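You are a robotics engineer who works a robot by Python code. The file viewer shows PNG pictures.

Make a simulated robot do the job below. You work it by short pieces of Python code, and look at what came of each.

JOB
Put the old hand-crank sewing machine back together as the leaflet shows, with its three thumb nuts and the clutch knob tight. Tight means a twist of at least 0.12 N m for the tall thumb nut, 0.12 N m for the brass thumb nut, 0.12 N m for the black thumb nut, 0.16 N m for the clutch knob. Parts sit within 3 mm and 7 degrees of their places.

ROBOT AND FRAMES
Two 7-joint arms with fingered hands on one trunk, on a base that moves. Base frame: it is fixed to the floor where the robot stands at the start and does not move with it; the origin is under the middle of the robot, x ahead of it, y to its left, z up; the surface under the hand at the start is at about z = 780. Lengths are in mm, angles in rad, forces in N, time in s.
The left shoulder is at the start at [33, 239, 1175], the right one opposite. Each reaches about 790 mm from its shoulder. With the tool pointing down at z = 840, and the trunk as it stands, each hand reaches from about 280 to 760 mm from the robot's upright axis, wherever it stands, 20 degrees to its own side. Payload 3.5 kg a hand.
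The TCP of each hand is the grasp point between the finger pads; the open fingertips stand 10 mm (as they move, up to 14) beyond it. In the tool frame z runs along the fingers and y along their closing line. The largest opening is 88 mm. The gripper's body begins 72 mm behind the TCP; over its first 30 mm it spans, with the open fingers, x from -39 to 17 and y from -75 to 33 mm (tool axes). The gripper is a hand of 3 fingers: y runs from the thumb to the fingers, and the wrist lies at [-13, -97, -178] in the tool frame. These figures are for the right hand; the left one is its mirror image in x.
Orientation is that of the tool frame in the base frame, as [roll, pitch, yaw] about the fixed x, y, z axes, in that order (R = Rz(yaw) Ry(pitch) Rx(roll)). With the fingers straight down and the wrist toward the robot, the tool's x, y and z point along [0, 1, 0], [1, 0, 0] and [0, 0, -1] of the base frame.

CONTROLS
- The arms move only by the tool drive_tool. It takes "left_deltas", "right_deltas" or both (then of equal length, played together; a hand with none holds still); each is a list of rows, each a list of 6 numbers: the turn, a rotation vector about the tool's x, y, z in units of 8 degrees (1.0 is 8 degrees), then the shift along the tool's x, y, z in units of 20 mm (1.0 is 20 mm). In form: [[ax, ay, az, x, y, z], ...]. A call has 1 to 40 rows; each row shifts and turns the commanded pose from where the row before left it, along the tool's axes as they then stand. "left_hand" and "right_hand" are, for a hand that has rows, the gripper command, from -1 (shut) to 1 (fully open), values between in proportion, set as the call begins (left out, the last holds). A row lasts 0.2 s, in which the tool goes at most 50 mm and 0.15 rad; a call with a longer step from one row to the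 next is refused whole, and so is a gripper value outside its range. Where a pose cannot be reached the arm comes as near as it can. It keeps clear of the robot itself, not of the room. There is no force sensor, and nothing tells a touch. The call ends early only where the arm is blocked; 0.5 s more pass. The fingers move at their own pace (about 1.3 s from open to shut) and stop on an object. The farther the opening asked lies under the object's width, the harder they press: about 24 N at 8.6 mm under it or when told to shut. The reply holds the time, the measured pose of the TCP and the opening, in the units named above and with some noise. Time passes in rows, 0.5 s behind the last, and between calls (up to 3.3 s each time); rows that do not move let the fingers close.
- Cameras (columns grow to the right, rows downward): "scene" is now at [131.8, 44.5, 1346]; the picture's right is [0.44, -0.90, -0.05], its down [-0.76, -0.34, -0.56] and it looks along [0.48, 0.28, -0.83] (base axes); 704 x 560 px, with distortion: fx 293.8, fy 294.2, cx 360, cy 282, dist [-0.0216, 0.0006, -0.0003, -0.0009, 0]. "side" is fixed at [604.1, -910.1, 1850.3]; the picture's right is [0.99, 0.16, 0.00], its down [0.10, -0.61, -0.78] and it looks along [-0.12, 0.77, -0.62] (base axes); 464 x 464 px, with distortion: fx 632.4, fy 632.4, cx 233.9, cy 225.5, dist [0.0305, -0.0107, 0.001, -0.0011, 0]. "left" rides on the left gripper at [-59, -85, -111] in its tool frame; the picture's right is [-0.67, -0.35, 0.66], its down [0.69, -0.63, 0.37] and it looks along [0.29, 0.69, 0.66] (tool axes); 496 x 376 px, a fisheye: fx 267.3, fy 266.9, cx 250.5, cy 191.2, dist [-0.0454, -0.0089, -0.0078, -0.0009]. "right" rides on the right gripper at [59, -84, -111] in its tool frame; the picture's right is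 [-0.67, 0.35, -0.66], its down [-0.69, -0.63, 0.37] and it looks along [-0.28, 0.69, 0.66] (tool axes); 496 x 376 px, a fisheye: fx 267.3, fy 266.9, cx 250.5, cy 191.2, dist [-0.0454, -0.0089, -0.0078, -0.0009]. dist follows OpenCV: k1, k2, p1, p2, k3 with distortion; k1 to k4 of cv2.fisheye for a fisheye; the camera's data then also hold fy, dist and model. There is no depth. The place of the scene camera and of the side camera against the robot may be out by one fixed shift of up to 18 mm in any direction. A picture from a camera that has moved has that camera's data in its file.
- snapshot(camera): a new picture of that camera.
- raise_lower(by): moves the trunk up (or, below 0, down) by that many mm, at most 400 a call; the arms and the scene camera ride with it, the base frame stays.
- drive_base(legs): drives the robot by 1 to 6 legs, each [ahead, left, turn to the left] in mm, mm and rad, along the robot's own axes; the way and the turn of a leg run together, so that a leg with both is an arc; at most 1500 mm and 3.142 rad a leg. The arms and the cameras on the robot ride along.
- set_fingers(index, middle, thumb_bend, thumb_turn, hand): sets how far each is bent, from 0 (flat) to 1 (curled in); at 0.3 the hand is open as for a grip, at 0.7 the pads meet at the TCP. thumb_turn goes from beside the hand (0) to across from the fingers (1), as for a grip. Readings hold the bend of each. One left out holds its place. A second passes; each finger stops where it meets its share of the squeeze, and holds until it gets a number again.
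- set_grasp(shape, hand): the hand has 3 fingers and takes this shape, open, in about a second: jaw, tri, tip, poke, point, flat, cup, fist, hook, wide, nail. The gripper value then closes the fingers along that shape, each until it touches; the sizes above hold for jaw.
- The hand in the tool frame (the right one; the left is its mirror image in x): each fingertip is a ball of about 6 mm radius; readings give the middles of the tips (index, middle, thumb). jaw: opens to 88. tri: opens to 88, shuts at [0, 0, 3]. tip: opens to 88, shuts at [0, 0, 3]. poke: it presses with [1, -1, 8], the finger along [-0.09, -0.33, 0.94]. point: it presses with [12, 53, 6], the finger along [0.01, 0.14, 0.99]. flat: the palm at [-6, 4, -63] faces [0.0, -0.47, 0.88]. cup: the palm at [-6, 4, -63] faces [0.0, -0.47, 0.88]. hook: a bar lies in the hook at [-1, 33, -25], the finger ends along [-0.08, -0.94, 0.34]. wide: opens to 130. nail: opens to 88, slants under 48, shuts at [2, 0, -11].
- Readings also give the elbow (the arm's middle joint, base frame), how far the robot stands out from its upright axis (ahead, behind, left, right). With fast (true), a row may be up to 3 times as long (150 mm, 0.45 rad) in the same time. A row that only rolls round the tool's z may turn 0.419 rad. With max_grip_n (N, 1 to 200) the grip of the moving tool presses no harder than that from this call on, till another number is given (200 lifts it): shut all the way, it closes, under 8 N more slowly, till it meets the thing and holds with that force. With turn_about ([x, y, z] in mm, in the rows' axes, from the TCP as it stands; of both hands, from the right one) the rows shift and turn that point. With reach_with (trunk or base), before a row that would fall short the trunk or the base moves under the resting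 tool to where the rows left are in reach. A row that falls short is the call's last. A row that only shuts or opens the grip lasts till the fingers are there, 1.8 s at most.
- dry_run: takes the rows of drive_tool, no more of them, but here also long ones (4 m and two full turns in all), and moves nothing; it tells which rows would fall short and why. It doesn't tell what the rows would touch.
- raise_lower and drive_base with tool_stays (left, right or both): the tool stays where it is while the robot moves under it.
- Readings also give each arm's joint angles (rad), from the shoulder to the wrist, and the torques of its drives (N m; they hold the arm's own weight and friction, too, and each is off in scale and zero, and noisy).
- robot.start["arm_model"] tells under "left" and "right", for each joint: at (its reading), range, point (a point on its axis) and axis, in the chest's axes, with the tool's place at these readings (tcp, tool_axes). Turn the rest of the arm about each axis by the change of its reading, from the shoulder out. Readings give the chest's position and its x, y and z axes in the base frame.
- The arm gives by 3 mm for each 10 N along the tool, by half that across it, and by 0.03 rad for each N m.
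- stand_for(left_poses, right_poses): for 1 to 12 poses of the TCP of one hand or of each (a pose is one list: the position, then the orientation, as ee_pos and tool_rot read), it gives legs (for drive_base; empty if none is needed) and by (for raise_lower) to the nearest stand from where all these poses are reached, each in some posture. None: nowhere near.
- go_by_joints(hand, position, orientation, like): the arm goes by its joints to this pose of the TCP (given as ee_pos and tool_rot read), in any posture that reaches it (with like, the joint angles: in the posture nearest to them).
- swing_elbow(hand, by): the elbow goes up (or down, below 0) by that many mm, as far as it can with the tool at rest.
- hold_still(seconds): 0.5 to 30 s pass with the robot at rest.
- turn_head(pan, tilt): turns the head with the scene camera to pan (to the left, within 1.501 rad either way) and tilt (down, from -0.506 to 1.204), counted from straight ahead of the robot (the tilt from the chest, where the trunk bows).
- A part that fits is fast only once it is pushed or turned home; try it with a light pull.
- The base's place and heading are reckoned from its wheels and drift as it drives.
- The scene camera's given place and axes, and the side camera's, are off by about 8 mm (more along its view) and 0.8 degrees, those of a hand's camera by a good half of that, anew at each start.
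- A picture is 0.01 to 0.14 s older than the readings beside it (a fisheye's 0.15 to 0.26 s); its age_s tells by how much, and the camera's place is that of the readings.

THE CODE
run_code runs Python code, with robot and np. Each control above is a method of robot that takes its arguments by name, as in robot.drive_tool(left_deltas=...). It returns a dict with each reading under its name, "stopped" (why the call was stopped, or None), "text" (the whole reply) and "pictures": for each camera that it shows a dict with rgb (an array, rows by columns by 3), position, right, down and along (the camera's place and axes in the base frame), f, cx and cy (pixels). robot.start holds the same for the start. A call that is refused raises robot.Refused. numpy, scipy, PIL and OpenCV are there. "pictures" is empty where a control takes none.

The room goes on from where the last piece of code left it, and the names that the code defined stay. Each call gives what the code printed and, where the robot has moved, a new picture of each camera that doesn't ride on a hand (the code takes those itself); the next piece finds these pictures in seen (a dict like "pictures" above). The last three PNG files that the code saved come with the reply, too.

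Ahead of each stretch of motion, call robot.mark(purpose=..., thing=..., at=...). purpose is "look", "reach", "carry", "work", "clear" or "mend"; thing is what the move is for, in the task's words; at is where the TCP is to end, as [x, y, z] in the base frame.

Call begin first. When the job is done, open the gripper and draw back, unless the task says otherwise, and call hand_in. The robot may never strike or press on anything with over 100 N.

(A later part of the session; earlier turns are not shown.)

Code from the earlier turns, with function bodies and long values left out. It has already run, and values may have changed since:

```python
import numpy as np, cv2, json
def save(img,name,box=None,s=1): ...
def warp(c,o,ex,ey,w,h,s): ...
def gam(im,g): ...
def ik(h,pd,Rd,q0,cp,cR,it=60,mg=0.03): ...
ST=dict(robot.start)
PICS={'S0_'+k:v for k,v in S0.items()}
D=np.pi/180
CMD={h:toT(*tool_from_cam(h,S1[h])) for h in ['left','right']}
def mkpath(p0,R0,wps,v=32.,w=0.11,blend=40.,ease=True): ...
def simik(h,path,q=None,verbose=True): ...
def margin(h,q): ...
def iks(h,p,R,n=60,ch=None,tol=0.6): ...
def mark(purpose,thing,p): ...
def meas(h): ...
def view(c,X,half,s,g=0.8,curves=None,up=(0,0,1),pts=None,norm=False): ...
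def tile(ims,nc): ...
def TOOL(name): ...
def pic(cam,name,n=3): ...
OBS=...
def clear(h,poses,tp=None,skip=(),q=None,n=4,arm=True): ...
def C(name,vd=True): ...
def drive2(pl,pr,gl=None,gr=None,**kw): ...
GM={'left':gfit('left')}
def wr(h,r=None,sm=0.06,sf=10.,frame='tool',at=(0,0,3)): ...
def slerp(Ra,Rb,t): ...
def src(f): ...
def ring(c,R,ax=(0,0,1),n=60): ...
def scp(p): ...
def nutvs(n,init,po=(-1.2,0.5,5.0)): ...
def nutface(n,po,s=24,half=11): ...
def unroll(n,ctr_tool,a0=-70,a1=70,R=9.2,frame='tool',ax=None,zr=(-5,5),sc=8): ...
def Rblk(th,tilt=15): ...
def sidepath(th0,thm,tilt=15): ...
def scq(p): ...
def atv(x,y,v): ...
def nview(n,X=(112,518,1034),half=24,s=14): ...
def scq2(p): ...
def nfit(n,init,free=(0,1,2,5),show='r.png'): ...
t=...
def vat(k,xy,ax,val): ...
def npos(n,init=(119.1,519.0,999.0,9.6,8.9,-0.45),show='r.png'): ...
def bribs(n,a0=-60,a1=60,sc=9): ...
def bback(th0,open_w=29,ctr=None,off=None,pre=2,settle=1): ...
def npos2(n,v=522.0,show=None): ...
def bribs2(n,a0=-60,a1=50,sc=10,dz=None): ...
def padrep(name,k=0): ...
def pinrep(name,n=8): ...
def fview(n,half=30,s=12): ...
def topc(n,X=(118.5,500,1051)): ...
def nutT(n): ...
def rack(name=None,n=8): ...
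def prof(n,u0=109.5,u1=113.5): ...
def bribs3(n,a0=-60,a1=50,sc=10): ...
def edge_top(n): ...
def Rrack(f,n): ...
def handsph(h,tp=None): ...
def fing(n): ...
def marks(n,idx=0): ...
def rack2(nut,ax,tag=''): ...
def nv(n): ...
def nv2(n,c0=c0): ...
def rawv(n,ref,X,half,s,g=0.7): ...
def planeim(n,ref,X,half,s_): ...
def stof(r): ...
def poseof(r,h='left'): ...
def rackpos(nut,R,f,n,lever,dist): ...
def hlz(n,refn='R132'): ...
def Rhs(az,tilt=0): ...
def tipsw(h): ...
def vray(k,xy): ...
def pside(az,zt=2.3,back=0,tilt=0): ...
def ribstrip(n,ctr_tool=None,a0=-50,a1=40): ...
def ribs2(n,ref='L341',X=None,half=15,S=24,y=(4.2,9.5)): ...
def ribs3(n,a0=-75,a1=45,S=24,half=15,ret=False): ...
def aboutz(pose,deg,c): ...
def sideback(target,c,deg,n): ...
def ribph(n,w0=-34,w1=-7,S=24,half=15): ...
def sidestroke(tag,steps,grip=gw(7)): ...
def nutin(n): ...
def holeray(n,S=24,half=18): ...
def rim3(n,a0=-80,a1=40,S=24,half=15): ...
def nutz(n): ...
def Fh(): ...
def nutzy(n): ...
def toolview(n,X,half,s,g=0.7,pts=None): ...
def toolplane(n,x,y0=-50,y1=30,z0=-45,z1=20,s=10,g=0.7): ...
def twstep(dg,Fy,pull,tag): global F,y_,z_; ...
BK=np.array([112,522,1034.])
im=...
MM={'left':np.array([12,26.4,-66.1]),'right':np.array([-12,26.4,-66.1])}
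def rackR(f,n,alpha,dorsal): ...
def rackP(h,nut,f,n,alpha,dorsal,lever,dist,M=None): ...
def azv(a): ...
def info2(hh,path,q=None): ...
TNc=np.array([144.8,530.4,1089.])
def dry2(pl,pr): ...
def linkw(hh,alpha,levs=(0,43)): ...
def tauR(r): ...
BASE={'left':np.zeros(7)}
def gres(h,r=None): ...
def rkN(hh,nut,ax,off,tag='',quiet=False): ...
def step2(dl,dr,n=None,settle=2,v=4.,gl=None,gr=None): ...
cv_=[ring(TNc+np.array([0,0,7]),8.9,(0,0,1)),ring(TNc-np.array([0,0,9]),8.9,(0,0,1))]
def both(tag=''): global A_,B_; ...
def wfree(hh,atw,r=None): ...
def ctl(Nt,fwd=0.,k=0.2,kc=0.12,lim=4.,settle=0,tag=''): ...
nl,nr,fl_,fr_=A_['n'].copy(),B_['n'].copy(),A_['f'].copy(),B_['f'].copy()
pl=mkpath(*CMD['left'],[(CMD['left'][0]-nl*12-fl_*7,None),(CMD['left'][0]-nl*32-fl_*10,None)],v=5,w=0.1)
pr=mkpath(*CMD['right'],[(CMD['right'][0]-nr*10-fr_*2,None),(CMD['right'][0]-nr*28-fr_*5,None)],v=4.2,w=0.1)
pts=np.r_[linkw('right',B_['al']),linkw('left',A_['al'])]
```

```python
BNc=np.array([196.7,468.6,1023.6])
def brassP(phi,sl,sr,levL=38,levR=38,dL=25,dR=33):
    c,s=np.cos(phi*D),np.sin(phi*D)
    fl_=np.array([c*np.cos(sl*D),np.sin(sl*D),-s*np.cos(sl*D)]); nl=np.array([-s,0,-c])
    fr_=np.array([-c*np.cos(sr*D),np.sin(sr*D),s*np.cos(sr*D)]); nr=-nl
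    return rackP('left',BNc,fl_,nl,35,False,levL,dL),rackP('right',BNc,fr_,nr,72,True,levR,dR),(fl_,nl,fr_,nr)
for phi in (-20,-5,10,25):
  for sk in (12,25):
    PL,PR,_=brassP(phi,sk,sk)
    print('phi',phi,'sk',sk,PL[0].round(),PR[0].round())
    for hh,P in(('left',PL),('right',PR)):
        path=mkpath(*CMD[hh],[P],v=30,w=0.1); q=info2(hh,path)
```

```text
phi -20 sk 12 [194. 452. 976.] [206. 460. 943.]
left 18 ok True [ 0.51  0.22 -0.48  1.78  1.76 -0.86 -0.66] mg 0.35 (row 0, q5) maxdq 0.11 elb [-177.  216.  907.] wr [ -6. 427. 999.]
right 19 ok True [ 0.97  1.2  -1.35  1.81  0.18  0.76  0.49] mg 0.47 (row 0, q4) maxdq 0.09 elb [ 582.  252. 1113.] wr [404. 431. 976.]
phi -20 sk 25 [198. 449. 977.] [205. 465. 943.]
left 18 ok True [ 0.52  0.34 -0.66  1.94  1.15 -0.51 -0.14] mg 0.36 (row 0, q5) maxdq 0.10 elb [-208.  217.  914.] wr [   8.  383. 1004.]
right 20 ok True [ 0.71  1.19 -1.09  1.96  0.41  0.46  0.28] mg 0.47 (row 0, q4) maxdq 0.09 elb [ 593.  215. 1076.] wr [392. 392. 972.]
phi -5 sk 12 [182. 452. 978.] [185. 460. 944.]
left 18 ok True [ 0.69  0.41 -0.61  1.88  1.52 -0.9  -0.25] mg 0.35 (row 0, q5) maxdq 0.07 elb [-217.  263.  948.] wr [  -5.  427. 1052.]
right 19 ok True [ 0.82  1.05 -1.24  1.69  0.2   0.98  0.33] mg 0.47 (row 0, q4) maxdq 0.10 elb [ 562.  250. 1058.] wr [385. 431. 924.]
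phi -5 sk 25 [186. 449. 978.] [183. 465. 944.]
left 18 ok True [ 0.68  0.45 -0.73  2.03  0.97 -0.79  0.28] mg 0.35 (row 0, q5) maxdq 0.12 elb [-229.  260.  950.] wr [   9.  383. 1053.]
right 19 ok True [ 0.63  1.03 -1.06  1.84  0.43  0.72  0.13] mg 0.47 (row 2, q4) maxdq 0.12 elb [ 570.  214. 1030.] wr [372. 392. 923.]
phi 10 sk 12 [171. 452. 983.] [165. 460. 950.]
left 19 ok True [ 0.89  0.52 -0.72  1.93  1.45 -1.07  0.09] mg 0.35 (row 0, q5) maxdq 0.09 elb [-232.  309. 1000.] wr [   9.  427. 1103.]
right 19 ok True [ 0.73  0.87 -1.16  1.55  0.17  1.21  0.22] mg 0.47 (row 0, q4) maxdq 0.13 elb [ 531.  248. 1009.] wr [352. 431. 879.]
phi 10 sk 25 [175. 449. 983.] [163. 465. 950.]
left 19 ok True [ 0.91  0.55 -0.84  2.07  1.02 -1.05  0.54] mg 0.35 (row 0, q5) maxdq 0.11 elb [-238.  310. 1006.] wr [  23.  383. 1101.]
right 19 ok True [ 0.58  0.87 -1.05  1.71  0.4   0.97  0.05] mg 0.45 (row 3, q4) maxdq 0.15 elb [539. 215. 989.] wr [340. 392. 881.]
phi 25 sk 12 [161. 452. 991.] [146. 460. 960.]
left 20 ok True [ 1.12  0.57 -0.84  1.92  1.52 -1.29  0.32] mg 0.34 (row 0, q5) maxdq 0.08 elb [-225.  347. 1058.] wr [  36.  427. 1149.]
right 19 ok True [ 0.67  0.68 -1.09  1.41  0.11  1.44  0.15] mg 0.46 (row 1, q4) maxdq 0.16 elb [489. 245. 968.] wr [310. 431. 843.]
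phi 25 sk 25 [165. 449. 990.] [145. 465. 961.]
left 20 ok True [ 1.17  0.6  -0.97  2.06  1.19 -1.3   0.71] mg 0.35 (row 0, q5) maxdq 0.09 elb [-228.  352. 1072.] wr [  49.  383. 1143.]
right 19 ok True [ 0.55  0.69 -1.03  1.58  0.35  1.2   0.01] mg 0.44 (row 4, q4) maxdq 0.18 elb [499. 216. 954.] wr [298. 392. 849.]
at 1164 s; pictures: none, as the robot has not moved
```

```python
def cylsd(c,ax,R,Hh):
    c=np.array(c,float); ax=np.array(ax,float)
    def f(P):
        d=P-c; a=d@ax; r=np.linalg.norm(d-np.outer(a,ax),axis=1); x=r-R; y=abs(a)-Hh
        return np.minimum(np.maximum(x,y),0)+np.hypot(np.maximum(x,0),np.maximum(y,0))
    return f
OBS['tallnut']=cylsd((144.8,530.4,1088),(0,0,1),9,8.5)
OBS['brassnut']=cylsd((196.7,469.4,1023.6),(0,1,0),10.5,5)
OBS['discs']=cylsd((196.7,483,1023.6),(0,1,0),13,5)
OBS['blacknut']=cylsd((111.5,522,1034),(1,0,0),9,4.6)
OBS['plate']=lambda P:(lambda d:np.minimum(d.max(1),0)+np.linalg.norm(np.maximum(d,0),axis=1))(abs(P-np.array([117.5,521.5,998]))-np.array([1.8,24,54]))
def linkpt(hh,al,lev): return MM[hh]+np.array([0,np.cos(al*D),np.sin(al*D)])*lev
def pathAt(hh,off,wps,v=25,w=0.1,start=None):
    p0,R0_=CMD[hh] if start is None else start
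    pa=mkpath(p0+R0_@off,R0_,wps,v=v,w=w); return [(p-R@off,R) for p,R in pa]
def hhdist(pl,pr,tl=None,tr=None):
    n=max(len(pl),len(pr)); pl=pl+[pl[-1]]*(n-len(pl)); pr=pr+[pr[-1]]*(n-len(pr))
    SL,LL=handsph('left',tl); SR,LR=handsph('right',tr); best=(1e9,)
    for i,(a,b) in enumerate(zip(pl,pr)):
        P=SL[:,:3]@a[1].T+a[0]; Q=SR[:,:3]@b[1].T+b[0]; d=np.linalg.norm(P[:,None]-Q[None],axis=2)-SL[:,3][:,None]-SR[:,3][None]; j,k=np.unravel_index(d.argmin(),d.shape)
        if d.min()<best[0]: best=(round(float(d.min()),1),i,LL[j],LR[k])
    print('hand-hand',best)
PL,PR,(fLb,nLb,fRb,nRb)=brassP(-10,18,18,dL=27,dR=35)
oL=linkpt('left',39,38); oR=linkpt('right',72,38)
cL=CMD['left'][0]+CMD['left'][1]@oL; cR_=CMD['right'][0]+CMD['right'][1]@oR; eL=PL[0]+PL[1]@oL; eR=PR[0]+PR[1]@oR
print(cL,cR_,eL,eR)
RL0,RR0=CMD['left'][1],CMD['right'][1]
pl=pathAt('left',oL,[((150,562,1140),slerp(RL0,PL[1],0.12)),((165,500,1150),slerp(RL0,PL[1],0.55)),((186,462,1100),slerp(RL0,PL[1],0.95)),(eL,PL[1],14)],v=22,w=0.1)
pr=pathAt('right',oR,[((160,440,1080),slerp(RR0,PR[1],0.3)),((195,420,1015),slerp(RR0,PR[1],0.75)),((203,445,980),PR[1]),(eR,PR[1],12)],v=24,w=0.11)
info2('left',pl); info2('right',pr); clear('left',pl,n=5); clear('right',pr,n=5); hhdist(pl,pr); clear('left',pl[-1:],n=5); clear('right',pr[-1:],n=5)
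```

```text
[ 161.192  560.554 1088.67 ] [ 131.665  489.85  1088.466] [ 192.385  468.571 1047.564] [202.778 468.6   989.132]
left 21 ok True [ 0.69  0.48 -0.73  1.94  1.3  -0.62 -0.11] mg 0.35 (row 0, q5) maxdq 0.10 elb [-237.  263.  955.] wr [  -2.  406. 1037.]
right 20 ok True [ 0.79  1.11 -1.22  1.8   0.33  0.79  0.26] mg 0.28 (row 5, q4) maxdq 0.14 elb [ 575.  238. 1067.] wr [388. 413. 938.]
clear: [('brassnut', (4.9, 'middle', 20)), ('discs', (6.5, 'middle', 20)), ('tallnut', (8.2, 'thumb', 0)), ('tenstud', (11.0, 'middle', 20)), ('tenboss', (14.2, 'middle', 20))] | IK fail [] q end [ 0.692  0.485 -0.726  1.938  1.299 -0.622 -0.106] mg 0.35
clear: [('brassnut', (11.5, 'middle', 19)), ('discs', (12.2, 'middle', 19)), ('head', (19.2, 'middle', 19)), ('tenboss', (20.1, 'middle', 19)), ('tenstud', (20.5, 'middle', 19))] | IK fail [] q end [ 0.793  1.109 -1.221  1.797  0.332  0.793  0.26 ] mg 0.28
hand-hand (8.9, 0, 'thumb', 'index')
clear: [('brassnut', (4.9, 'middle', 0)), ('discs', (6.5, 'middle', 0)), ('tenstud', (11.0, 'middle', 0)), ('tenboss', (14.2, 'middle', 0)), ('arm', (19.4, 'middle', 0))] | IK fail [] q end [ 0.634  0.41  -0.646  1.934  1.331 -0.73  -0.155] mg 0.58
clear: [('brassnut', (11.5, 'middle', 0)), ('discs', (12.2, 'middle', 0)), ('head', (19.2, 'middle', 0)), ('tenboss', (20.1, 'middle', 0)), ('tenstud', (20.5, 'middle', 0))] | IK fail [] q end [ 0.777  1.104 -1.199  1.797  0.311  0.785  0.28 ] mg 0.72
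at 1164 s; pictures: none, as the robot has not moved
```

```python
mark('reach','brass thumb nut',PL[0])
drive2(pl+[pl[-1]]*2,pr+[pr[-1]]*3)
NUT=BNc; AX=(0,1,0)
def both(tag=''):
    global A_,B_
    A_=rkN('left',NUT,AX,OFFL,tag); B_=rkN('right',NUT,AX,21,tag); return A_,B_
OFFL=0
both()
pic('left','L368',1); pic('right','R164',1); pic('scene','S52',1)
cvb=[ring(np.array([196.7,464.7,1023.6]),10.5,(0,1,0)),ring(np.array([196.7,474.2,1023.6]),10.5,(0,1,0))]
pts=np.r_[linkw('right',B_['al'],(0,20,43)),linkw('left',A_['al'],(0,20,43))]
save(tile([view('L368',BNc,50,5.5,0.6,cvb,pts=pts),view('R164',BNc,50,5.5,0.6,cvb,pts=pts)],2),'a.png')
```

```text
left t 1169.0 pos [187.457 450.261 979.3  ] err [ 0.098 -0.216  0.288] rot err deg [-0.223  0.074  0.239] w 0.1 q [0.703, 0.49, -0.742, 1.948, 1.264, -0.614, -0.061] elb [-240.  266.  958.] chest z 1174.3
right t 1169.0 pos [189.672 461.604 941.8  ] err [-1.713 -0.746  0.913] rot err deg [ 0.131 -0.215  0.121] w 33.2 q [0.784, 1.112, -1.213, 1.81, 0.33, 0.78, 0.26] elb [ 574.  237. 1067.] chest z 1174.3
 l tip [  9.7  88.2 -15.9] al 39.1 lev 37.9 dist 24.4 ax 11.8 F [-1.5 -1.3  0.1] N 0.2 ft 1.5 err [ 0.1 -0.2  0.3] az 0.0
 r tip [-9.1 22.9  3.9] al 71.9 lev 34.4 dist 33.6 ax 12.5 F [-0.4  0.4 -0.3] N 0.2 ft -0.4 err [-1.7 -0.7  0.9] az 180.0
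at 1169 s; pictures: scene, side, a.png
```

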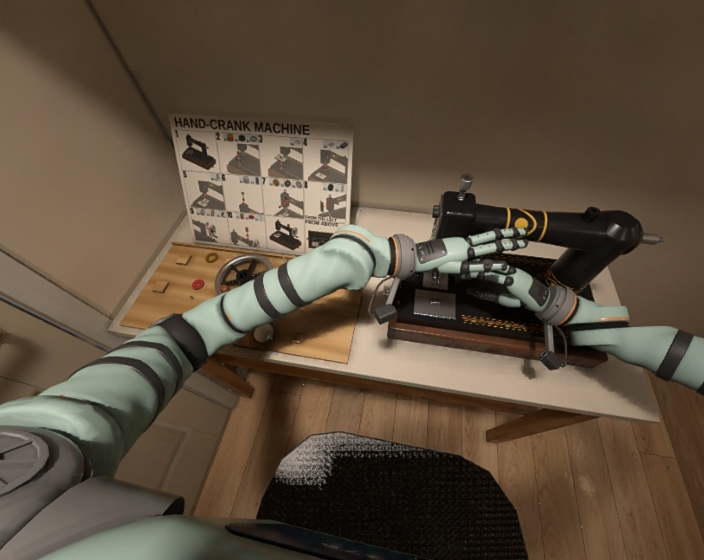

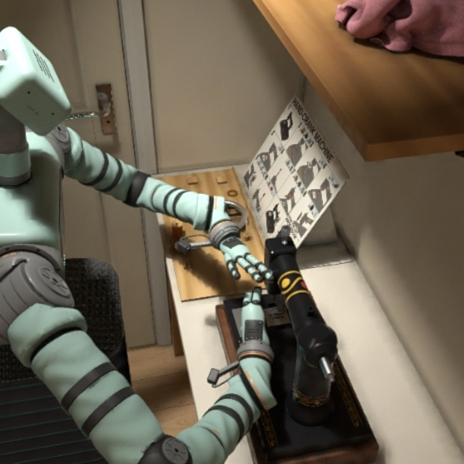

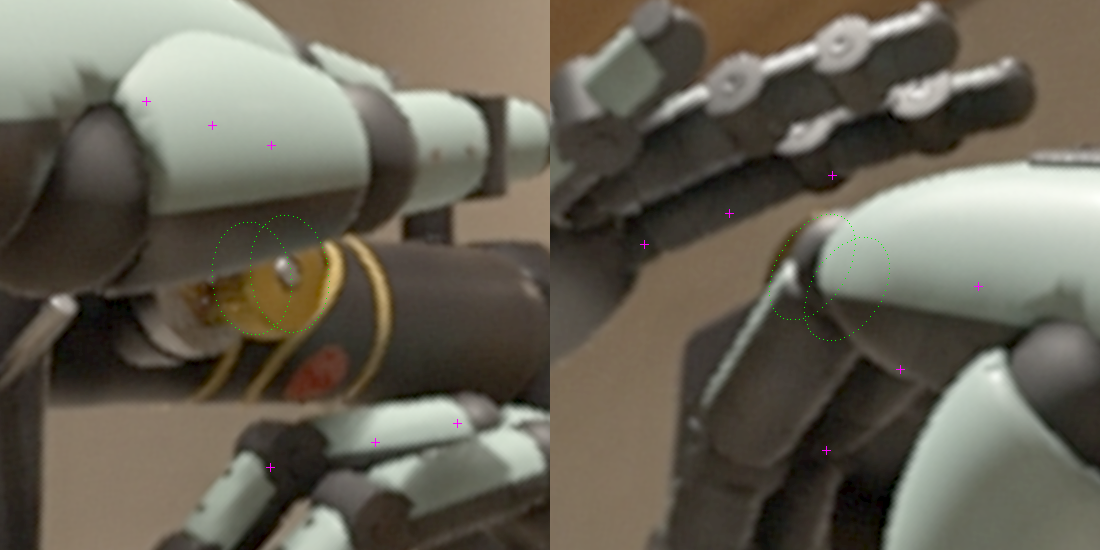

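```python
def rkN(hh,nut,ax,off,tag='',quiet=False):
    p_,R_=meas(hh); T=np.array(ST[hh+'_fingertips'][1]); M=MM[hh]; c=T-M; al=np.arctan2(c[2],c[1])-off*D
    d=np.array([c[0]/np.linalg.norm(c)*(1 if off==0 else 0),np.cos(al),np.sin(al)]); d/=np.linalg.norm(d); ax=np.array(ax,float)
    dw=R_@d; f=dw-ax*(dw@ax); cs=np.linalg.norm(f); f/=cs; nn=np.cross(ax,f); dd=np.array(nut)-(p_+R_@M)
    if nn@dd<0: nn=-nn
    lev=dd@f/cs; at=M+d*lev+R_.T@nn*6; F=wr(hh,sm=0.05,sf=60,at=at,frame='table')[0]; N=-F@nn; ft=-F@f; axo=(dw*lev-dd)@ax
    if not quiet: print(tag,hh[0],'tip',T,'al %.1f lev %.1f dist %.1f axo %.1f'%(al/D,lev,dd@nn,axo),'F',F,'N %.1f ft %.1f fa %.1f'%(N,ft,-F@ax),'err',(p_-CMD[hh][0]).round(1))
    return dict(N=N,ft=ft,f=f,d=dw,n=nn,lev=lev,dist=dd@nn,F=F,err=p_-CMD[hh][0],al=al/D,axo=axo)
def zero2(wt=1.):
    BASE['left']=BASE['left']+wt*gres('left'); GM['right']['off']=GM['right']['off']+wt*gres('right')
def ctl(Nt,fwd=0.,k=0.15,kc=0.08,lim=3.,settle=0,tag='',axo=(0,0)):
    Nt=(Nt,Nt) if np.isscalar(Nt) else Nt
    eL=Nt[0]-A_['N']; eR=Nt[1]-B_['N']
    dl=np.clip(k*eL+kc*(eL-eR),-lim,lim); dr=np.clip(k*eR+kc*(eR-eL),-lim,lim)
    fw=(fwd,fwd) if np.isscalar(fwd) else fwd; ax=np.array(AX,float)
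    step2(A_['n']*dl+A_['d']*fw[0]+ax*axo[0],B_['n']*dr+B_['d']*fw[1]+ax*axo[1],n=2,settle=settle); both(tag)
zero2(0.7)
mark('work','brass thumb nut',PL[0]+nLb*22+fLb*20)
step2(nLb*14+fLb*0.5,nRb*13+fRb*0.5,n=4,settle=2); both()
pic('left','L369',1); pic('right','R165',1)
def look2(nl,nr,cvs,X):
    pts=np.r_[linkw('right',B_['al'],(0,20,43)),linkw('left',A_['al'],(0,20,43))]
    save(tile([view(nl,X,50,5.5,0.6,cvs,pts=pts),view(nr,X,50,5.5,0.6,cvs,pts=pts)],2),'a.png')
look2('L369','R165',cvb,BNc)
```

```text
l tip [  8.9  87.8 -15.4] al 39.5 lev 37.6 dist 12.4 axo -2.1 F [-0.5  1.   4.2] N 4.2 ft 0.1 fa -1.0 err [ 0.4 -1.   2.5]
 r tip [-9.1 22.9  3.9] al 71.9 lev 37.4 dist 21.3 axo -0.5 F [-0.1 -0.1  0.1] N -0.1 ft -0.1 fa 0.1 err [ 0.  -0.4  0.5]
at 1171 s; pictures: scene, side, a.png
```

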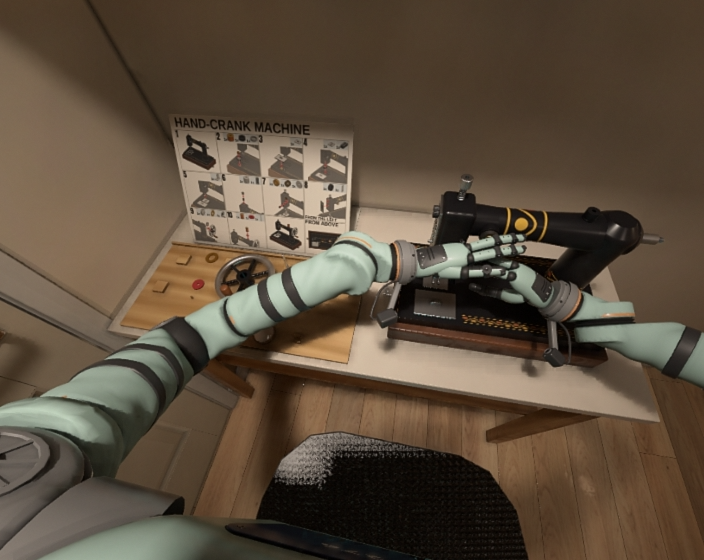

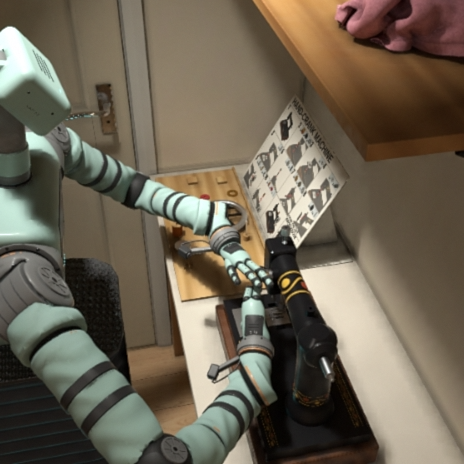

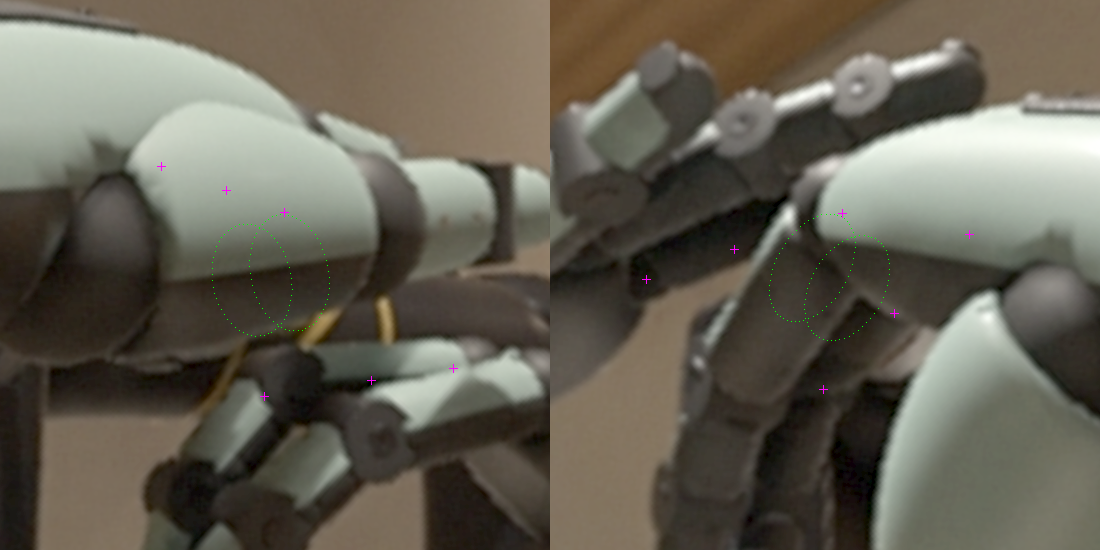

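```python
step2(nLb*4+np.array([0,1.5,0]),nRb*5+np.array([0,0.7,0]),n=2,settle=1); both()
for i in range(4):
    if min(A_['N'],B_['N'])>29: break
    ctl(34,0.7,k=0.2,kc=0.05,lim=4)
    if max(np.linalg.norm(A_['F']),np.linalg.norm(B_['F']))>42 or max(abs(A_['F'][1]),abs(B_['F'][1]))>9: break
pic('left','L370',1); pic('right','R166',1); look2('L370','R166',cvb,BNc)
print(ST['left_fingertips'],ST['right_fingertips'])
```

```text
l tip [  8.9  91.6 -19. ] al 35.8 lev 38.1 dist 13.6 axo -1.6 F [ 0.4  0.5 11.8] N 11.6 ft -2.4 fa -0.5 err [-1.1 -1.6  4.8]
 r tip [-9.  21.2  2.8] al 73.3 lev 36.4 dist 18.8 axo -2.3 F [ 0.2 -0.5 -4.3] N 4.3 ft -0.7 fa 0.5 err [-0.2 -2.5 -1.1]
 l tip [  9.   90.9 -18.3] al 36.5 lev 36.6 dist 12.6 axo -1.7 F [-3.6 -1.  16.7] N 17.1 ft 0.8 fa 1.0 err [-0.3 -1.   8.2]
 r tip [-9.  19.7  2.8] al 74.6 lev 36.1 dist 20.0 axo -2.9 F [  3.6  -1.4 -14.4] N 14.8 ft 0.4 fa 1.4 err [ 1.1 -3.2 -5.2]
 l tip [  9.   90.9 -18.3] al 36.5 lev 36.3 dist 12.7 axo -3.0 F [-7.1 -2.  21.5] N 22.4 ft 3.2 fa 2.0 err [-0.7 -2.2 11.4]
 r tip [-9.  19.7  2.8] al 74.6 lev 37.1 dist 19.1 axo -1.3 F [  6.7  -3.6 -25.3] N 26.1 ft 1.1 fa 3.6 err [ 3.1 -2.1 -7.8]
 l tip [  7.8  88.8 -15.9] al 38.8 lev 36.9 dist 11.0 axo -2.9 F [-8.  -1.5 27.2] N 28.0 ft 4.2 fa 1.5 err [-2.  -2.  13.4]
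 r tip [-8.4 20.3  3. ] al 74.0 lev 36.9 dist 19.1 axo -1.8 F [  9.2  -5.  -29.6] N 30.9 ft 3.0 fa 5.0 err [ 3.6 -2.7 -9.4]
 l tip [ 4.2 81.1 -7.2] al 47.1 lev 31.3 dist 5.6 axo -8.1 F [ 1.9 -8.5  5.7] N -5.7 ft -1.8 fa 8.5 err [ 2.2 -4.1  3.3]
 r tip [-9.  21.4  2.4] al 73.2 lev 35.9 dist 20.4 axo -0.7 F [  9.2  -7.8 -35.1] N 36.2 ft 2.6 fa 7.8 err [  3.3  -1.6 -11.8]
[[-10.4, 80.6, -20.5], [4.2, 81.1, -7.2], [-34.0, 46.3, -39.0]] [[5.5, 22.9, 2.9], [-9.0, 21.4, 2.4], [0.5, -24.5, 2.6]]
at 1176 s; pictures: scene, side, a.png
```

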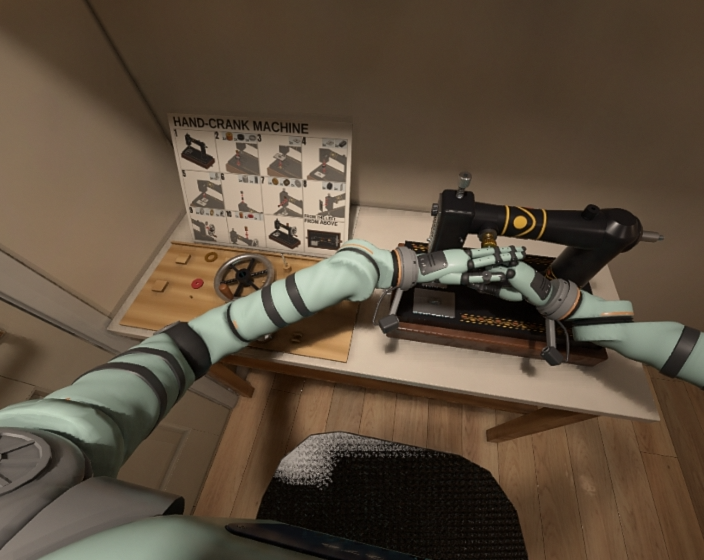

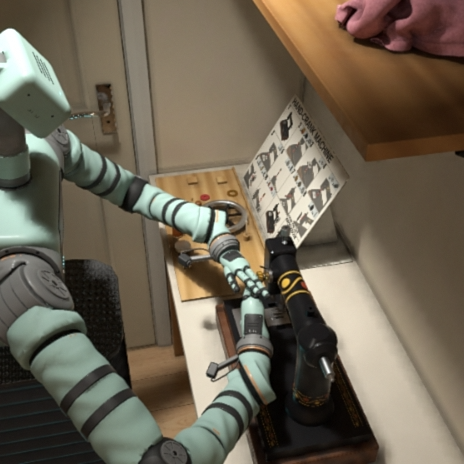

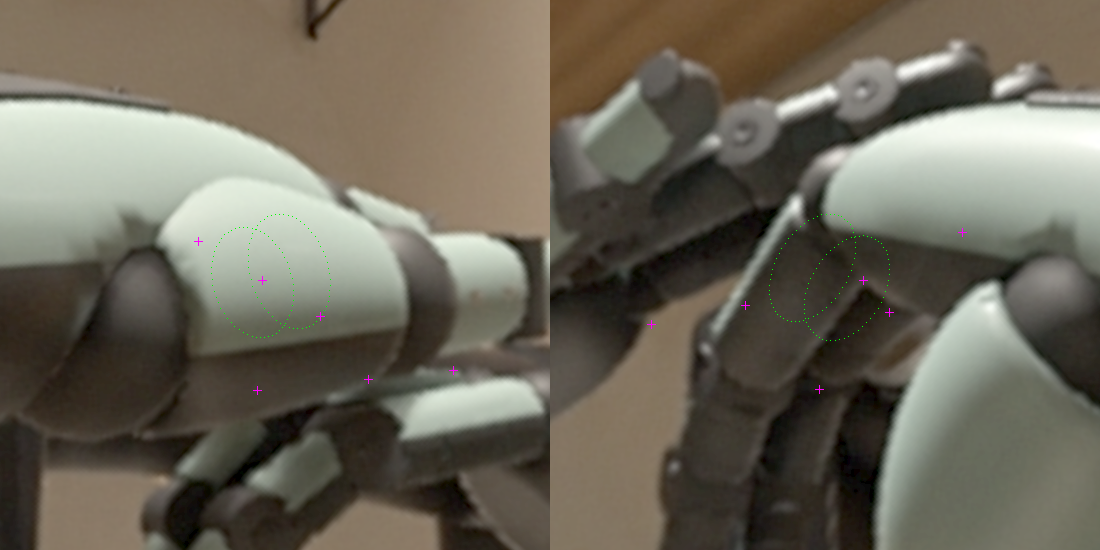

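```python
mark('mend','brass thumb nut',CMD['left'][0]-nLb*40)
pl=mkpath(*CMD['left'],[(CMD['left'][0]-nLb*22+np.array([0,-4,0]),None),(CMD['left'][0]-nLb*36-fLb*3+np.array([0,2,0]),None)],v=7,w=0.1)
pr=mkpath(*CMD['right'],[(CMD['right'][0]-nRb*23-fRb*3+np.array([0,1.,0]),None)],v=5,w=0.1)
drive2(pl+[pl[-1]]*2,pr+[pr[-1]]*2); both()
pic('left','L371',1); pic('right','R167',1); pic('scene','S53',1)
cvb2=cvb+[ring(np.array([196.7,478,1023.6]),13,(0,1,0))]
pts=np.r_[linkw('right',B_['al'],(0,20,43)),linkw('left',A_['al'],(0,20,43))]
save(tile([view('L371',BNc,30,9,0.6,cvb2,pts=pts),view('L368',BNc,30,9,0.6,cvb2),view('R167',BNc,30,9,0.6,cvb2,pts=pts),view('S53',BNc,30,9,0.6,cvb2,pts=pts)],2),'a.png')
```

```text
left t 1178.4 pos [187.702 451.771 986.7  ] err [ 1.302 -2.198  0.895] rot err deg [-0.009 -0.218  0.144] w 0.1 q [0.717, 0.494, -0.735, 1.948, 1.276, -0.618, -0.058] elb [-239.  267.  961.] chest z 1175.0
right t 1178.4 pos [191.228 462.624 945.6  ] err [ 1.285 -1.528  0.179] rot err deg [ 0.13  -0.216 -0.165] w 33.7 q [0.801, 1.126, -1.223, 1.819, 0.347, 0.78, 0.257] elb [ 573.  237. 1076.] chest z 1175.0
 l tip [  8.9  89.3 -17.5] al 37.7 lev 37.7 dist 32.8 axo -0.2 F [ 0.  -0.2 -0.3] N -0.3 ft 0.0 fa 0.2 err [ 1.3 -2.2  0.9]
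 r tip [-9.  22.7  2.2] al 72.1 lev 38.4 dist 30.3 axo 0.2 F [ 0.7 -0.3  0.1] N 0.0 ft 0.7 fa 0.3 err [ 1.3 -1.5  0.2]
at 1178 s; pictures: scene, side, a.png
```

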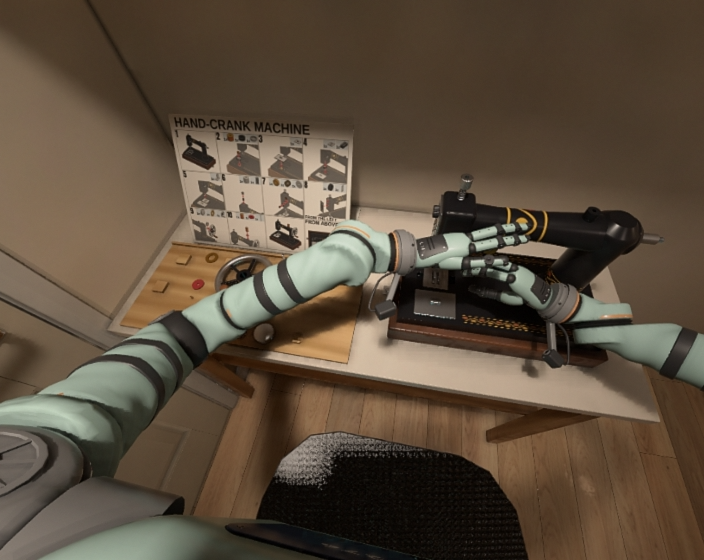

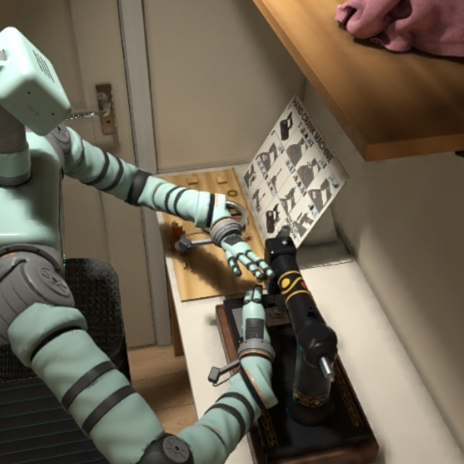

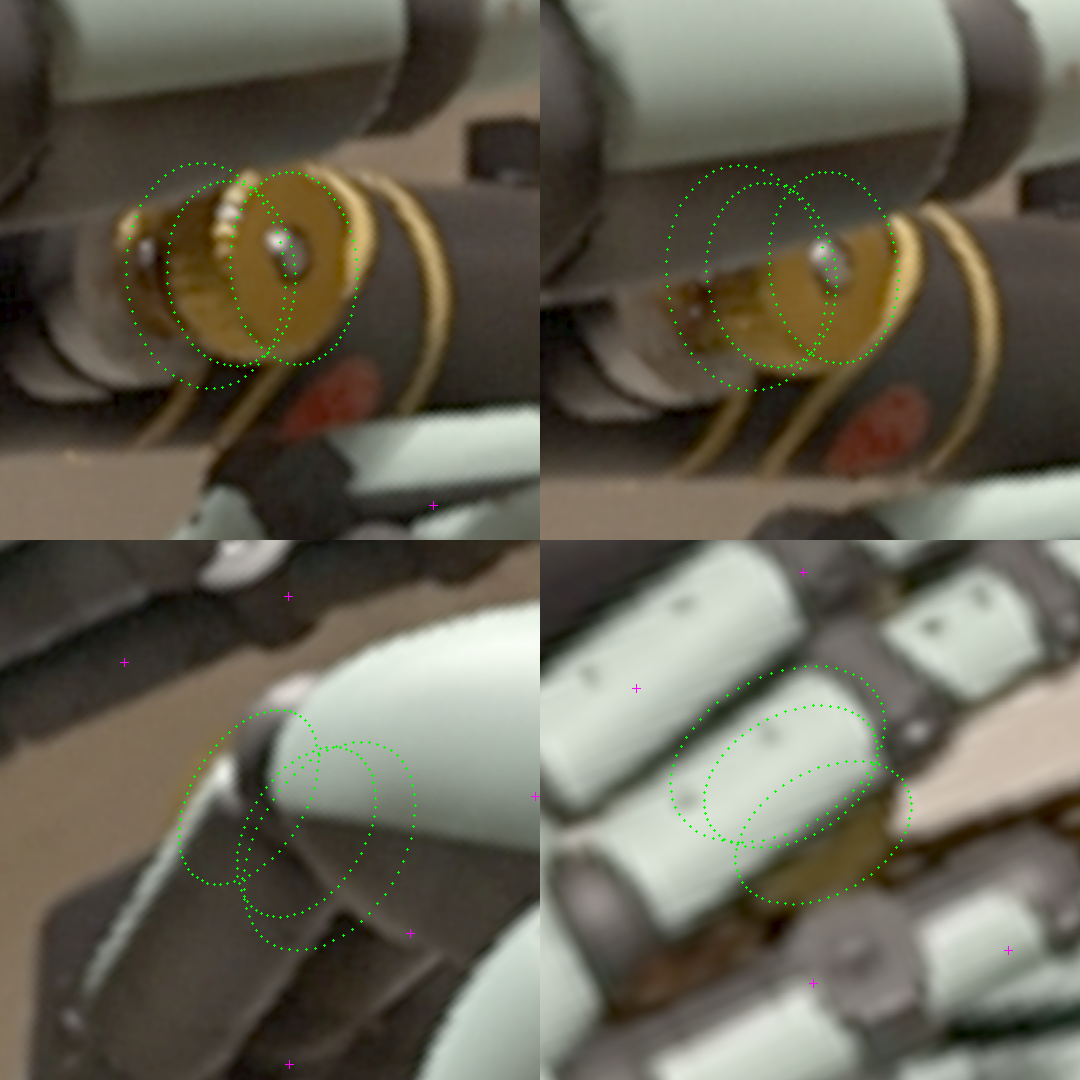

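```python
mark('work','brass thumb nut',PL[0]+nLb*22+fLb*20)
V_=np.array([0,1.,0])
pl=mkpath(*CMD['left'],[(CMD['left'][0]+nLb*12+V_*4.5,None),(CMD['left'][0]+nLb*26+V_*4.5+fLb*1,None)],v=6,w=0.1)
pr=mkpath(*CMD['right'],[(CMD['right'][0]+nRb*7+V_*3.5,None),(CMD['right'][0]+nRb*16+V_*3.5+fRb*1,None)],v=3.7,w=0.1)
drive2(pl+[pl[-1]],pr+[pr[-1]]); both()
def axc(t=(2.5,2.5),k=0.6,lim=1.5): return (np.clip(k*(t[0]-A_['axo']),-lim,lim),np.clip(k*(t[1]-B_['axo']),-lim,lim))
for i in range(4):
    if min(A_['N'],B_['N'])>28: break
    ctl(33,0.8,k=0.25,kc=0.05,lim=4,axo=axc())
    if max(np.linalg.norm(A_['F']),np.linalg.norm(B_['F']))>42 or max(abs(A_['F'][1]),abs(B_['F'][1]))>9: break
print(ST['left_fingertips'],ST['right_fingertips'])
```

```text
left t 1180.5 pos [191.804 459.312 968.8  ] err [-0.047  0.533  8.435] rot err deg [ 0.51  -0.892  0.299] w 0.1 q [0.705, 0.478, -0.756, 1.888, 1.323, -0.555, -0.182] elb [-235.  262.  957.] chest z 1173.8
right t 1180.5 pos [187.772 466.8   957.1  ] err [ 1.544 -1.161 -3.913] rot err deg [ 0.036  0.055 -0.038] w 30.5 q [0.819, 1.131, -1.21, 1.834, 0.368, 0.757, 0.276] elb [ 574.  239. 1077.] chest z 1173.8
 l tip [  9.5  92.1 -20.9] al 34.5 lev 35.6 dist 16.9 axo 6.4 F [-2.3  0.3 19.7] N 19.8 ft -1.7 fa -0.3 err [-0.   0.5  8.4]
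 r tip [-8.8 18.7  4.3] al 75.2 lev 36.1 dist 20.5 axo 3.8 F [  3.2   0.2 -10.7] N 11.1 ft 0.6 fa -0.2 err [ 1.5 -1.2 -3.9]
 l tip [  9.8  87.4 -16.6] al 39.1 lev 36.5 dist 8.3 axo 5.7 F [-7.6 -0.9 12.5] N 13.3 ft 6.1 fa 0.9 err [-0.2  0.4  5.6]
 r tip [-8.9 20.   2.9] al 74.3 lev 35.4 dist 19.5 axo 2.8 F [  7.1   0.6 -21.9] N 22.9 ft 2.3 fa -0.6 err [ 1.9 -1.5 -7.4]
 l tip [  9.8  91.9 -21. ] al 34.5 lev 37.0 dist 11.9 axo 4.6 F [-5.7  2.7 20.7] N 21.4 ft 1.3 fa -2.7 err [-2.4  0.5  9.9]
 r tip [-8.9 20.   2.9] al 74.3 lev 35.6 dist 19.5 axo 3.4 F [  9.7  -1.  -28.3] N 29.7 ft 3.6 fa 1.0 err [ 2.9 -1.1 -9.2]
 l tip [ 10.5  93.2 -20.6] al 34.3 lev 35.5 dist 13.7 axo 4.0 F [-9.1  3.2 33.2] N 34.4 ft 1.6 fa -3.2 err [-2.2  1.3 14.8]
 r tip [-8.9 20.   2.9] al 74.3 lev 35.3 dist 19.9 axo 2.9 F [ 10.4   0.5 -31.8] N 33.3 ft 3.6 fa -0.5 err [ 3.5 -1.4 -9.8]
[[-9.6, 81.6, -20.0], [10.5, 93.2, -20.6], [-34.0, 46.3, -39.0]] [[5.5, 22.9, 2.9], [-8.9, 20.0, 2.9], [0.2, -23.4, 2.3]]
at 1183 s; pictures: scene, side
```

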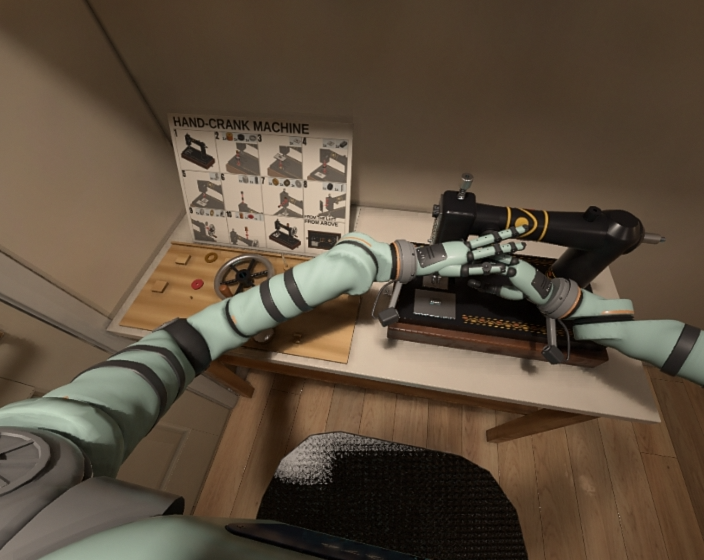

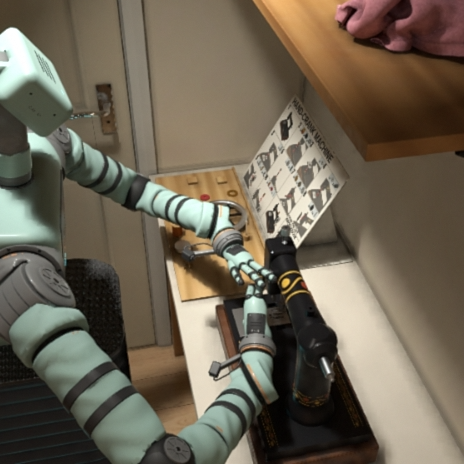

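```python
def stroke(n,Nt,fw,t=(3,3),levmin=19,fmax=46):
    for i in range(n):
        f_=(fw[0] if A_['lev']>levmin else 0,fw[1] if B_['lev']>levmin else 0)
        if f_==(0,0): break
        ctl(Nt,f_,k=0.15,kc=0.04,lim=2.5,axo=axc(t))
        if max(np.linalg.norm(A_['F']),np.linalg.norm(B_['F']))>fmax or min(A_['N'],B_['N'])<15 or max(abs(A_['axo']-t[0]),abs(B_['axo']-t[1]))>3.5: print('break'); break
stroke(6,34,(3,3))
print(ST['left_fingertips'],ST['right_fingertips'])
```

```text
l tip [  8.6  88.5 -17. ] al 38.3 lev 33.7 dist 13.4 axo 3.3 F [-13.4   3.   35.8] N 37.4 ft 7.7 fa -3.0 err [-2.6  1.7 16.6]
 r tip [-8.2 23.7  3. ] al 71.2 lev 34.6 dist 20.3 axo 3.0 F [ 13.   -1.5 -34.3] N 35.8 ft 7.9 fa 1.5 err [  4.4  -2.  -11.8]
 l tip [  9.   85.9 -12.2] al 42.2 lev 32.9 dist 11.9 axo 4.1 F [-13.7   2.2  34.3] N 35.3 ft 10.7 fa -2.2 err [-3.8  1.9 16.5]
 r tip [-8.7 23.4  2.7] al 71.5 lev 32.9 dist 20.7 axo 2.7 F [ 15.5  -1.4 -33.1] N 35.0 ft 10.6 fa 1.4 err [  5.4  -2.5 -11.7]
 l tip [  9.1  89.1 -15.5] al 38.9 lev 29.9 dist 13.5 axo 3.2 F [-17.8   0.6  34.5] N 36.7 ft 12.7 fa -0.6 err [-4.5  1.6 16.1]
 r tip [-8.7 23.4  2.7] al 71.5 lev 30.8 dist 20.4 axo 2.2 F [ 19.5  -4.4 -31.3] N 33.6 ft 15.1 fa 4.4 err [  5.6  -3.2 -10.9]
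 l tip [  9.1  89.1 -15.5] al 38.9 lev 28.1 dist 12.4 axo 1.6 F [-20.6  -0.2  32. ] N 34.7 ft 15.7 fa 0.2 err [-5.3 -0.1 14.3]
 r tip [-8.7 23.4  2.7] al 71.5 lev 28.5 dist 19.2 axo 2.3 F [ 19.9  -5.  -34.3] N 36.6 ft 15.3 fa 5.0 err [ 5.9 -3.8 -9.8]
 l tip [  7.2  87.9 -15.6] al 39.4 lev 24.6 dist 13.1 axo 0.9 F [-20.8  -2.8  31.1] N 33.7 ft 16.3 fa 2.8 err [-5.  -0.8 15.3]
 r tip [-9.1 23.7  4.4] al 71.2 lev 25.7 dist 19.6 axo 1.4 F [ 19.6  -5.6 -32. ] N 34.2 ft 15.5 fa 5.6 err [ 5.8 -5.  -9.8]
 l tip [  8.6  87.  -13.4] al 41.0 lev 21.4 dist 14.0 axo 0.9 F [-17.5  -3.9  38.1] N 39.7 ft 13.5 fa 3.9 err [-4.9 -2.1 16.7]
 r tip [-9.1 23.7  4.4] al 71.2 lev 22.7 dist 18.5 axo 2.1 F [ 16.9  -7.1 -29.1] N 30.9 ft 13.3 fa 7.1 err [ 5.7 -5.2 -8.7]
[[-9.6, 81.6, -20.0], [8.6, 87.0, -13.4], [-34.0, 46.3, -39.0]] [[5.5, 22.9, 2.9], [-9.1, 23.7, 4.4], [0.2, -23.4, 2.3]]
at 1188 s; pictures: scene, side
```

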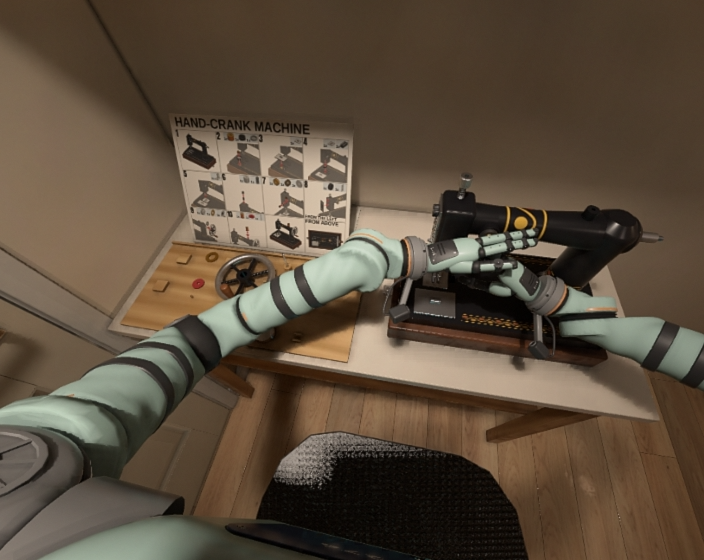

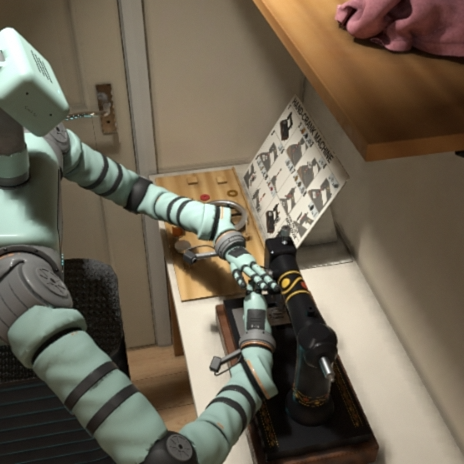

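```python
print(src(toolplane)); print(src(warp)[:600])
def handview(n,hh,tool,o,ex,ey,w,hgt,s=6,g=0.7):
    p_,R_=tool; im=np.ascontiguousarray(gam(warp(C(n),p_+R_@o,R_@ex,R_@ey,w,hgt,s),g)); 
    for a in range(0,int(w),10):
        for b in range(0,int(hgt),10): cv2.circle(im,(int(a*s),int(b*s)),1,(255,0,255),-1)
    return im
print(type(TOOL),list(TOOL.keys())[-5:])
t=TOOL['L371']
d39=np.array([0,np.cos(39*D),np.sin(39*D)])
im=handview('S53','left',t,MM['left']-d39*70+np.array([40,0,0]),d39,np.array([-1.,0,0]),160,90)
cv2.circle(im,(70*6,40*6),4,(0,255,0),1)
save(im,'a.png')
```

```text
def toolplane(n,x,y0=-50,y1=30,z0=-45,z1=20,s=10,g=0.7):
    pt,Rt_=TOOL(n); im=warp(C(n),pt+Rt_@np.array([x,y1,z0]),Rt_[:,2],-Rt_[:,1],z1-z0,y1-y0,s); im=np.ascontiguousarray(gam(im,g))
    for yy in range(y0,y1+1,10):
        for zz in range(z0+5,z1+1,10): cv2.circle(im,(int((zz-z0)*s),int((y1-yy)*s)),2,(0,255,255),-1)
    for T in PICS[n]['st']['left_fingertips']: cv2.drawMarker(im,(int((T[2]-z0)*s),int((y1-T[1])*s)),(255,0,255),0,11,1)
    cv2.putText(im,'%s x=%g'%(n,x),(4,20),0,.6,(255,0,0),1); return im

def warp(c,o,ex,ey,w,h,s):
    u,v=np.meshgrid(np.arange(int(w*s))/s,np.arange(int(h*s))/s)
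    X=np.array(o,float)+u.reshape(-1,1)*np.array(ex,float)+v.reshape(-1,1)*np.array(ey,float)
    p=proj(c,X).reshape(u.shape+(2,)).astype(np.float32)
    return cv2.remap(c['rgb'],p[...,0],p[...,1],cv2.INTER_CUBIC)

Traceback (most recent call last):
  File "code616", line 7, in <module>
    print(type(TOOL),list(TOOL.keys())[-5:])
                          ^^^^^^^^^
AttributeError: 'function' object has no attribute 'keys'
at 1188 s; pictures: none, as the robot has not moved
```

```python
def toolof(n,hh): return poseof(PICS[n]['st'],hh)
d39=np.array([0,np.cos(39*D),np.sin(39*D)])
im=handview('S53','left',toolof('S53','left'),MM['left']-d39*70+np.array([40,0,0]),d39,np.array([-1.,0,0]),160,90)
cv2.circle(im,(70*6,40*6),4,(0,255,0),1)
# right hand seen from the left camera, in its flexion plane
im2=handview('L371','right',toolof('L371','right'),np.array([-12,-20,-110.]),np.array([0,0,1.]),np.array([0,1.,0]),160,90)
cv2.circle(im2,(int(43.9*6),int(46.4*6)),4,(0,255,0),1)
save(np.vstack([im,im2]),'a.png')
# pictures that saw the black nut from close by
L=[]
for n in PICS:
    if n[0]=='L':
        c=C(n); d=np.linalg.norm(c['position']-BK); 
        if d<200 and PICS[n]['st']['clock']>850: L.append((n,round(PICS[n]['st']['clock']),int(d)))
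print(L)
```

```text
[('L260', 854, 158), ('L261', 863, 159), ('L262', 873, 157), ('L263', 883, 156), ('L264', 888, 155), ('L265', 889, 158), ('L266', 893, 157), ('L267', 898, 161), ('L268', 901, 160), ('L269', 902, 155), ('L270', 903, 156), ('L271', 905, 157), ('L272', 913, 168), ('L273', 914, 157), ('L274', 915, 157), ('L275', 917, 157), ('L276', 917, 157), ('L277', 918, 158), ('L278', 920, 154), ('L279', 921, 153), ('L280', 923, 156), ('L281', 926, 152), ('L282', 928, 152), ('L283', 929, 152), ('L284', 929, 152), ('L285', 932, 156), ('L286', 935, 152), ('L287', 935, 153), ('L288', 936, 152), ('L289', 937, 152), ('L290', 937, 152), ('L291', 938, 152), ('L292', 938, 152), ('L293', 939, 154), ('L294', 942, 152), ('L295', 944, 163), ('L295_1', 944, 164), ('L295_2', 945, 163), ('L295_3', 946, 164), ('L296_0', 946, 163), ('L296_1', 947, 164), ('L296_2', 947, 164), ('L296_3', 948, 169), ('L297', 950, 155), ('L298', 951, 153), ('L298_0', 952, 151), ('L298_1', 953, 152), ('L298_2', 953, 151), ('L298_3', 954, 150), ('L299_0', 954, 151), ('L299_1', 955, 153), ('L299_2', 956, 154), ('L300', 958, 153), ('L301', 960, 152), ('L302', 962, 145), ('L303', 965, 152), ('L304', 968, 152), ('L304_0', 968, 152), ('L304_1', 969, 154), ('L304_2', 969, 155), ('L304_3', 970, 156), ('L304_4', 971, 158), ('L305_0', 971, 158), ('L305_1', 972, 157), ('L305_2', 972, 156), ('L309', 980, 189), ('L310', 981, 192), ('L310_0', 982, 191), ('L310_1', 982, 192), ('L310_2', 983, 191), ('L310_3', 984, 193), ('L311_0', 985, 192), ('L311_1', 986, 192), ('L311_2', 986, 193), ('L312_0', 987, 193), ('L312_1', 988, 195), ('L312_2', 989, 196), ('L313', 991, 196), ('L314', 992, 196), ('L315_0', 992, 196), ('L315_1', 993, 193), ('L316_0', 994, 196), ('L316_1', 995, 197), ('L316_2', 996, 199), ('L317_1', 997, 198), ('L318',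 997, 196), ('L319', 999, 194), ('L320', 1005, 178), ('L321', 1009, 190), ('L322', 1011, 177), ('L323', 1017, 173), ('L324', 1019, 196), ('L325', 1019, 196), ('L326', 1020, 194), ('L327', 1023, 196), ('L328', 1024, 197), ('L329', 1027, 195), ('L330', 1032, 183), ('L331_0', 1033, 182), ('L331_1', 1033, 180), ('L331_2', 1034, 181), ('L331_3', 1034, 180), ('L331_4', 1035, 179), ('L337', 1052, 193), ('L338', 1053, 183), ('L339', 1055, 186), ('L340', 1058, 186), ('L341', 1059, 186), ('L342_0', 1060, 184), ('L342_1', 1060, 182), ('L342_2', 1061, 180), ('L342_3', 1062, 179), ('L342_4', 1062, 176), ('L343_0', 1063, 171), ('L343_1', 1064, 169), ('L343_2', 1064, 169), ('L343_3', 1065, 164), ('L343_4', 1066, 163), ('L343_5', 1066, 164), ('L344', 1070, 185), ('L345_s', 1072, 183), ('L345_0', 1073, 177), ('L345_1', 1074, 175), ('L345_2', 1074, 172), ('L345_3', 1075, 172), ('L345_4', 1076, 172), ('L345_5', 1076, 169), ('L345_6', 1077, 168), ('L345_7', 1077, 167), ('L345_8', 1078, 166), ('L345_9', 1079, 164), ('L345_10', 1079, 164), ('L345_11', 1080, 162), ('L346_0', 1080, 161), ('L346_1', 1081, 164), ('L346_2', 1082, 167), ('L346_3', 1083, 168), ('L346_4', 1083, 168), ('L346_5', 1084, 169), ('L347', 1088, 186), ('L348', 1092, 183), ('L349', 1095, 193), ('L350', 1098, 195), ('L351_0', 1099, 194), ('L351_1', 1099, 192), ('L351_2', 1100, 191), ('L351_3', 1100, 188), ('L351_4', 1101, 187), ('L351_5', 1102, 187), ('L351_6', 1102, 185), ('L351_7', 1103, 184), ('L352', 1106, 194), ('L353', 1109, 195), ('L354_0', 1110, 193), ('L354_1', 1110, 190), ('L354_2', 1111, 188), ('L354_3', 1112, 187), ('L354_4', 1112, 186), ('L354_5', 1113, 184), ('L354_6', 1114, 182), ('L354_7', 1114, 181), ('L355_0', 1114, 181), ('L355_1', 1115, 181), ('L355_2', 1115, 182), ('L355_3', 1116, 183), ('L356', 1119, 189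), ('L357', 1126, 183), ('L358_0', 1127, 181), ('L358_1', 1127, 179), ('L358_2', 1128, 178), ('L358_3', 1128, 175), ('L358_4', 1129, 173), ('L358_5', 1130, 173), ('L359_0', 1130, 171), ('L359_1', 1131, 169), ('L359_2', 1131, 170), ('L359_3', 1132, 169), ('L359_4', 1133, 170), ('L359_5', 1133, 167), ('L360', 1136, 183), ('L361', 1142, 173), ('L362', 1143, 173), ('L363', 1145, 175), ('L364', 1155, 173), ('L365', 1156, 173), ('L366', 1162, 162), ('L367', 1164, 158), ('L368', 1169, 177), ('L369', 1171, 178), ('L370', 1176, 182), ('L371', 1178, 172)]
at 1188 s; pictures: a.png
```

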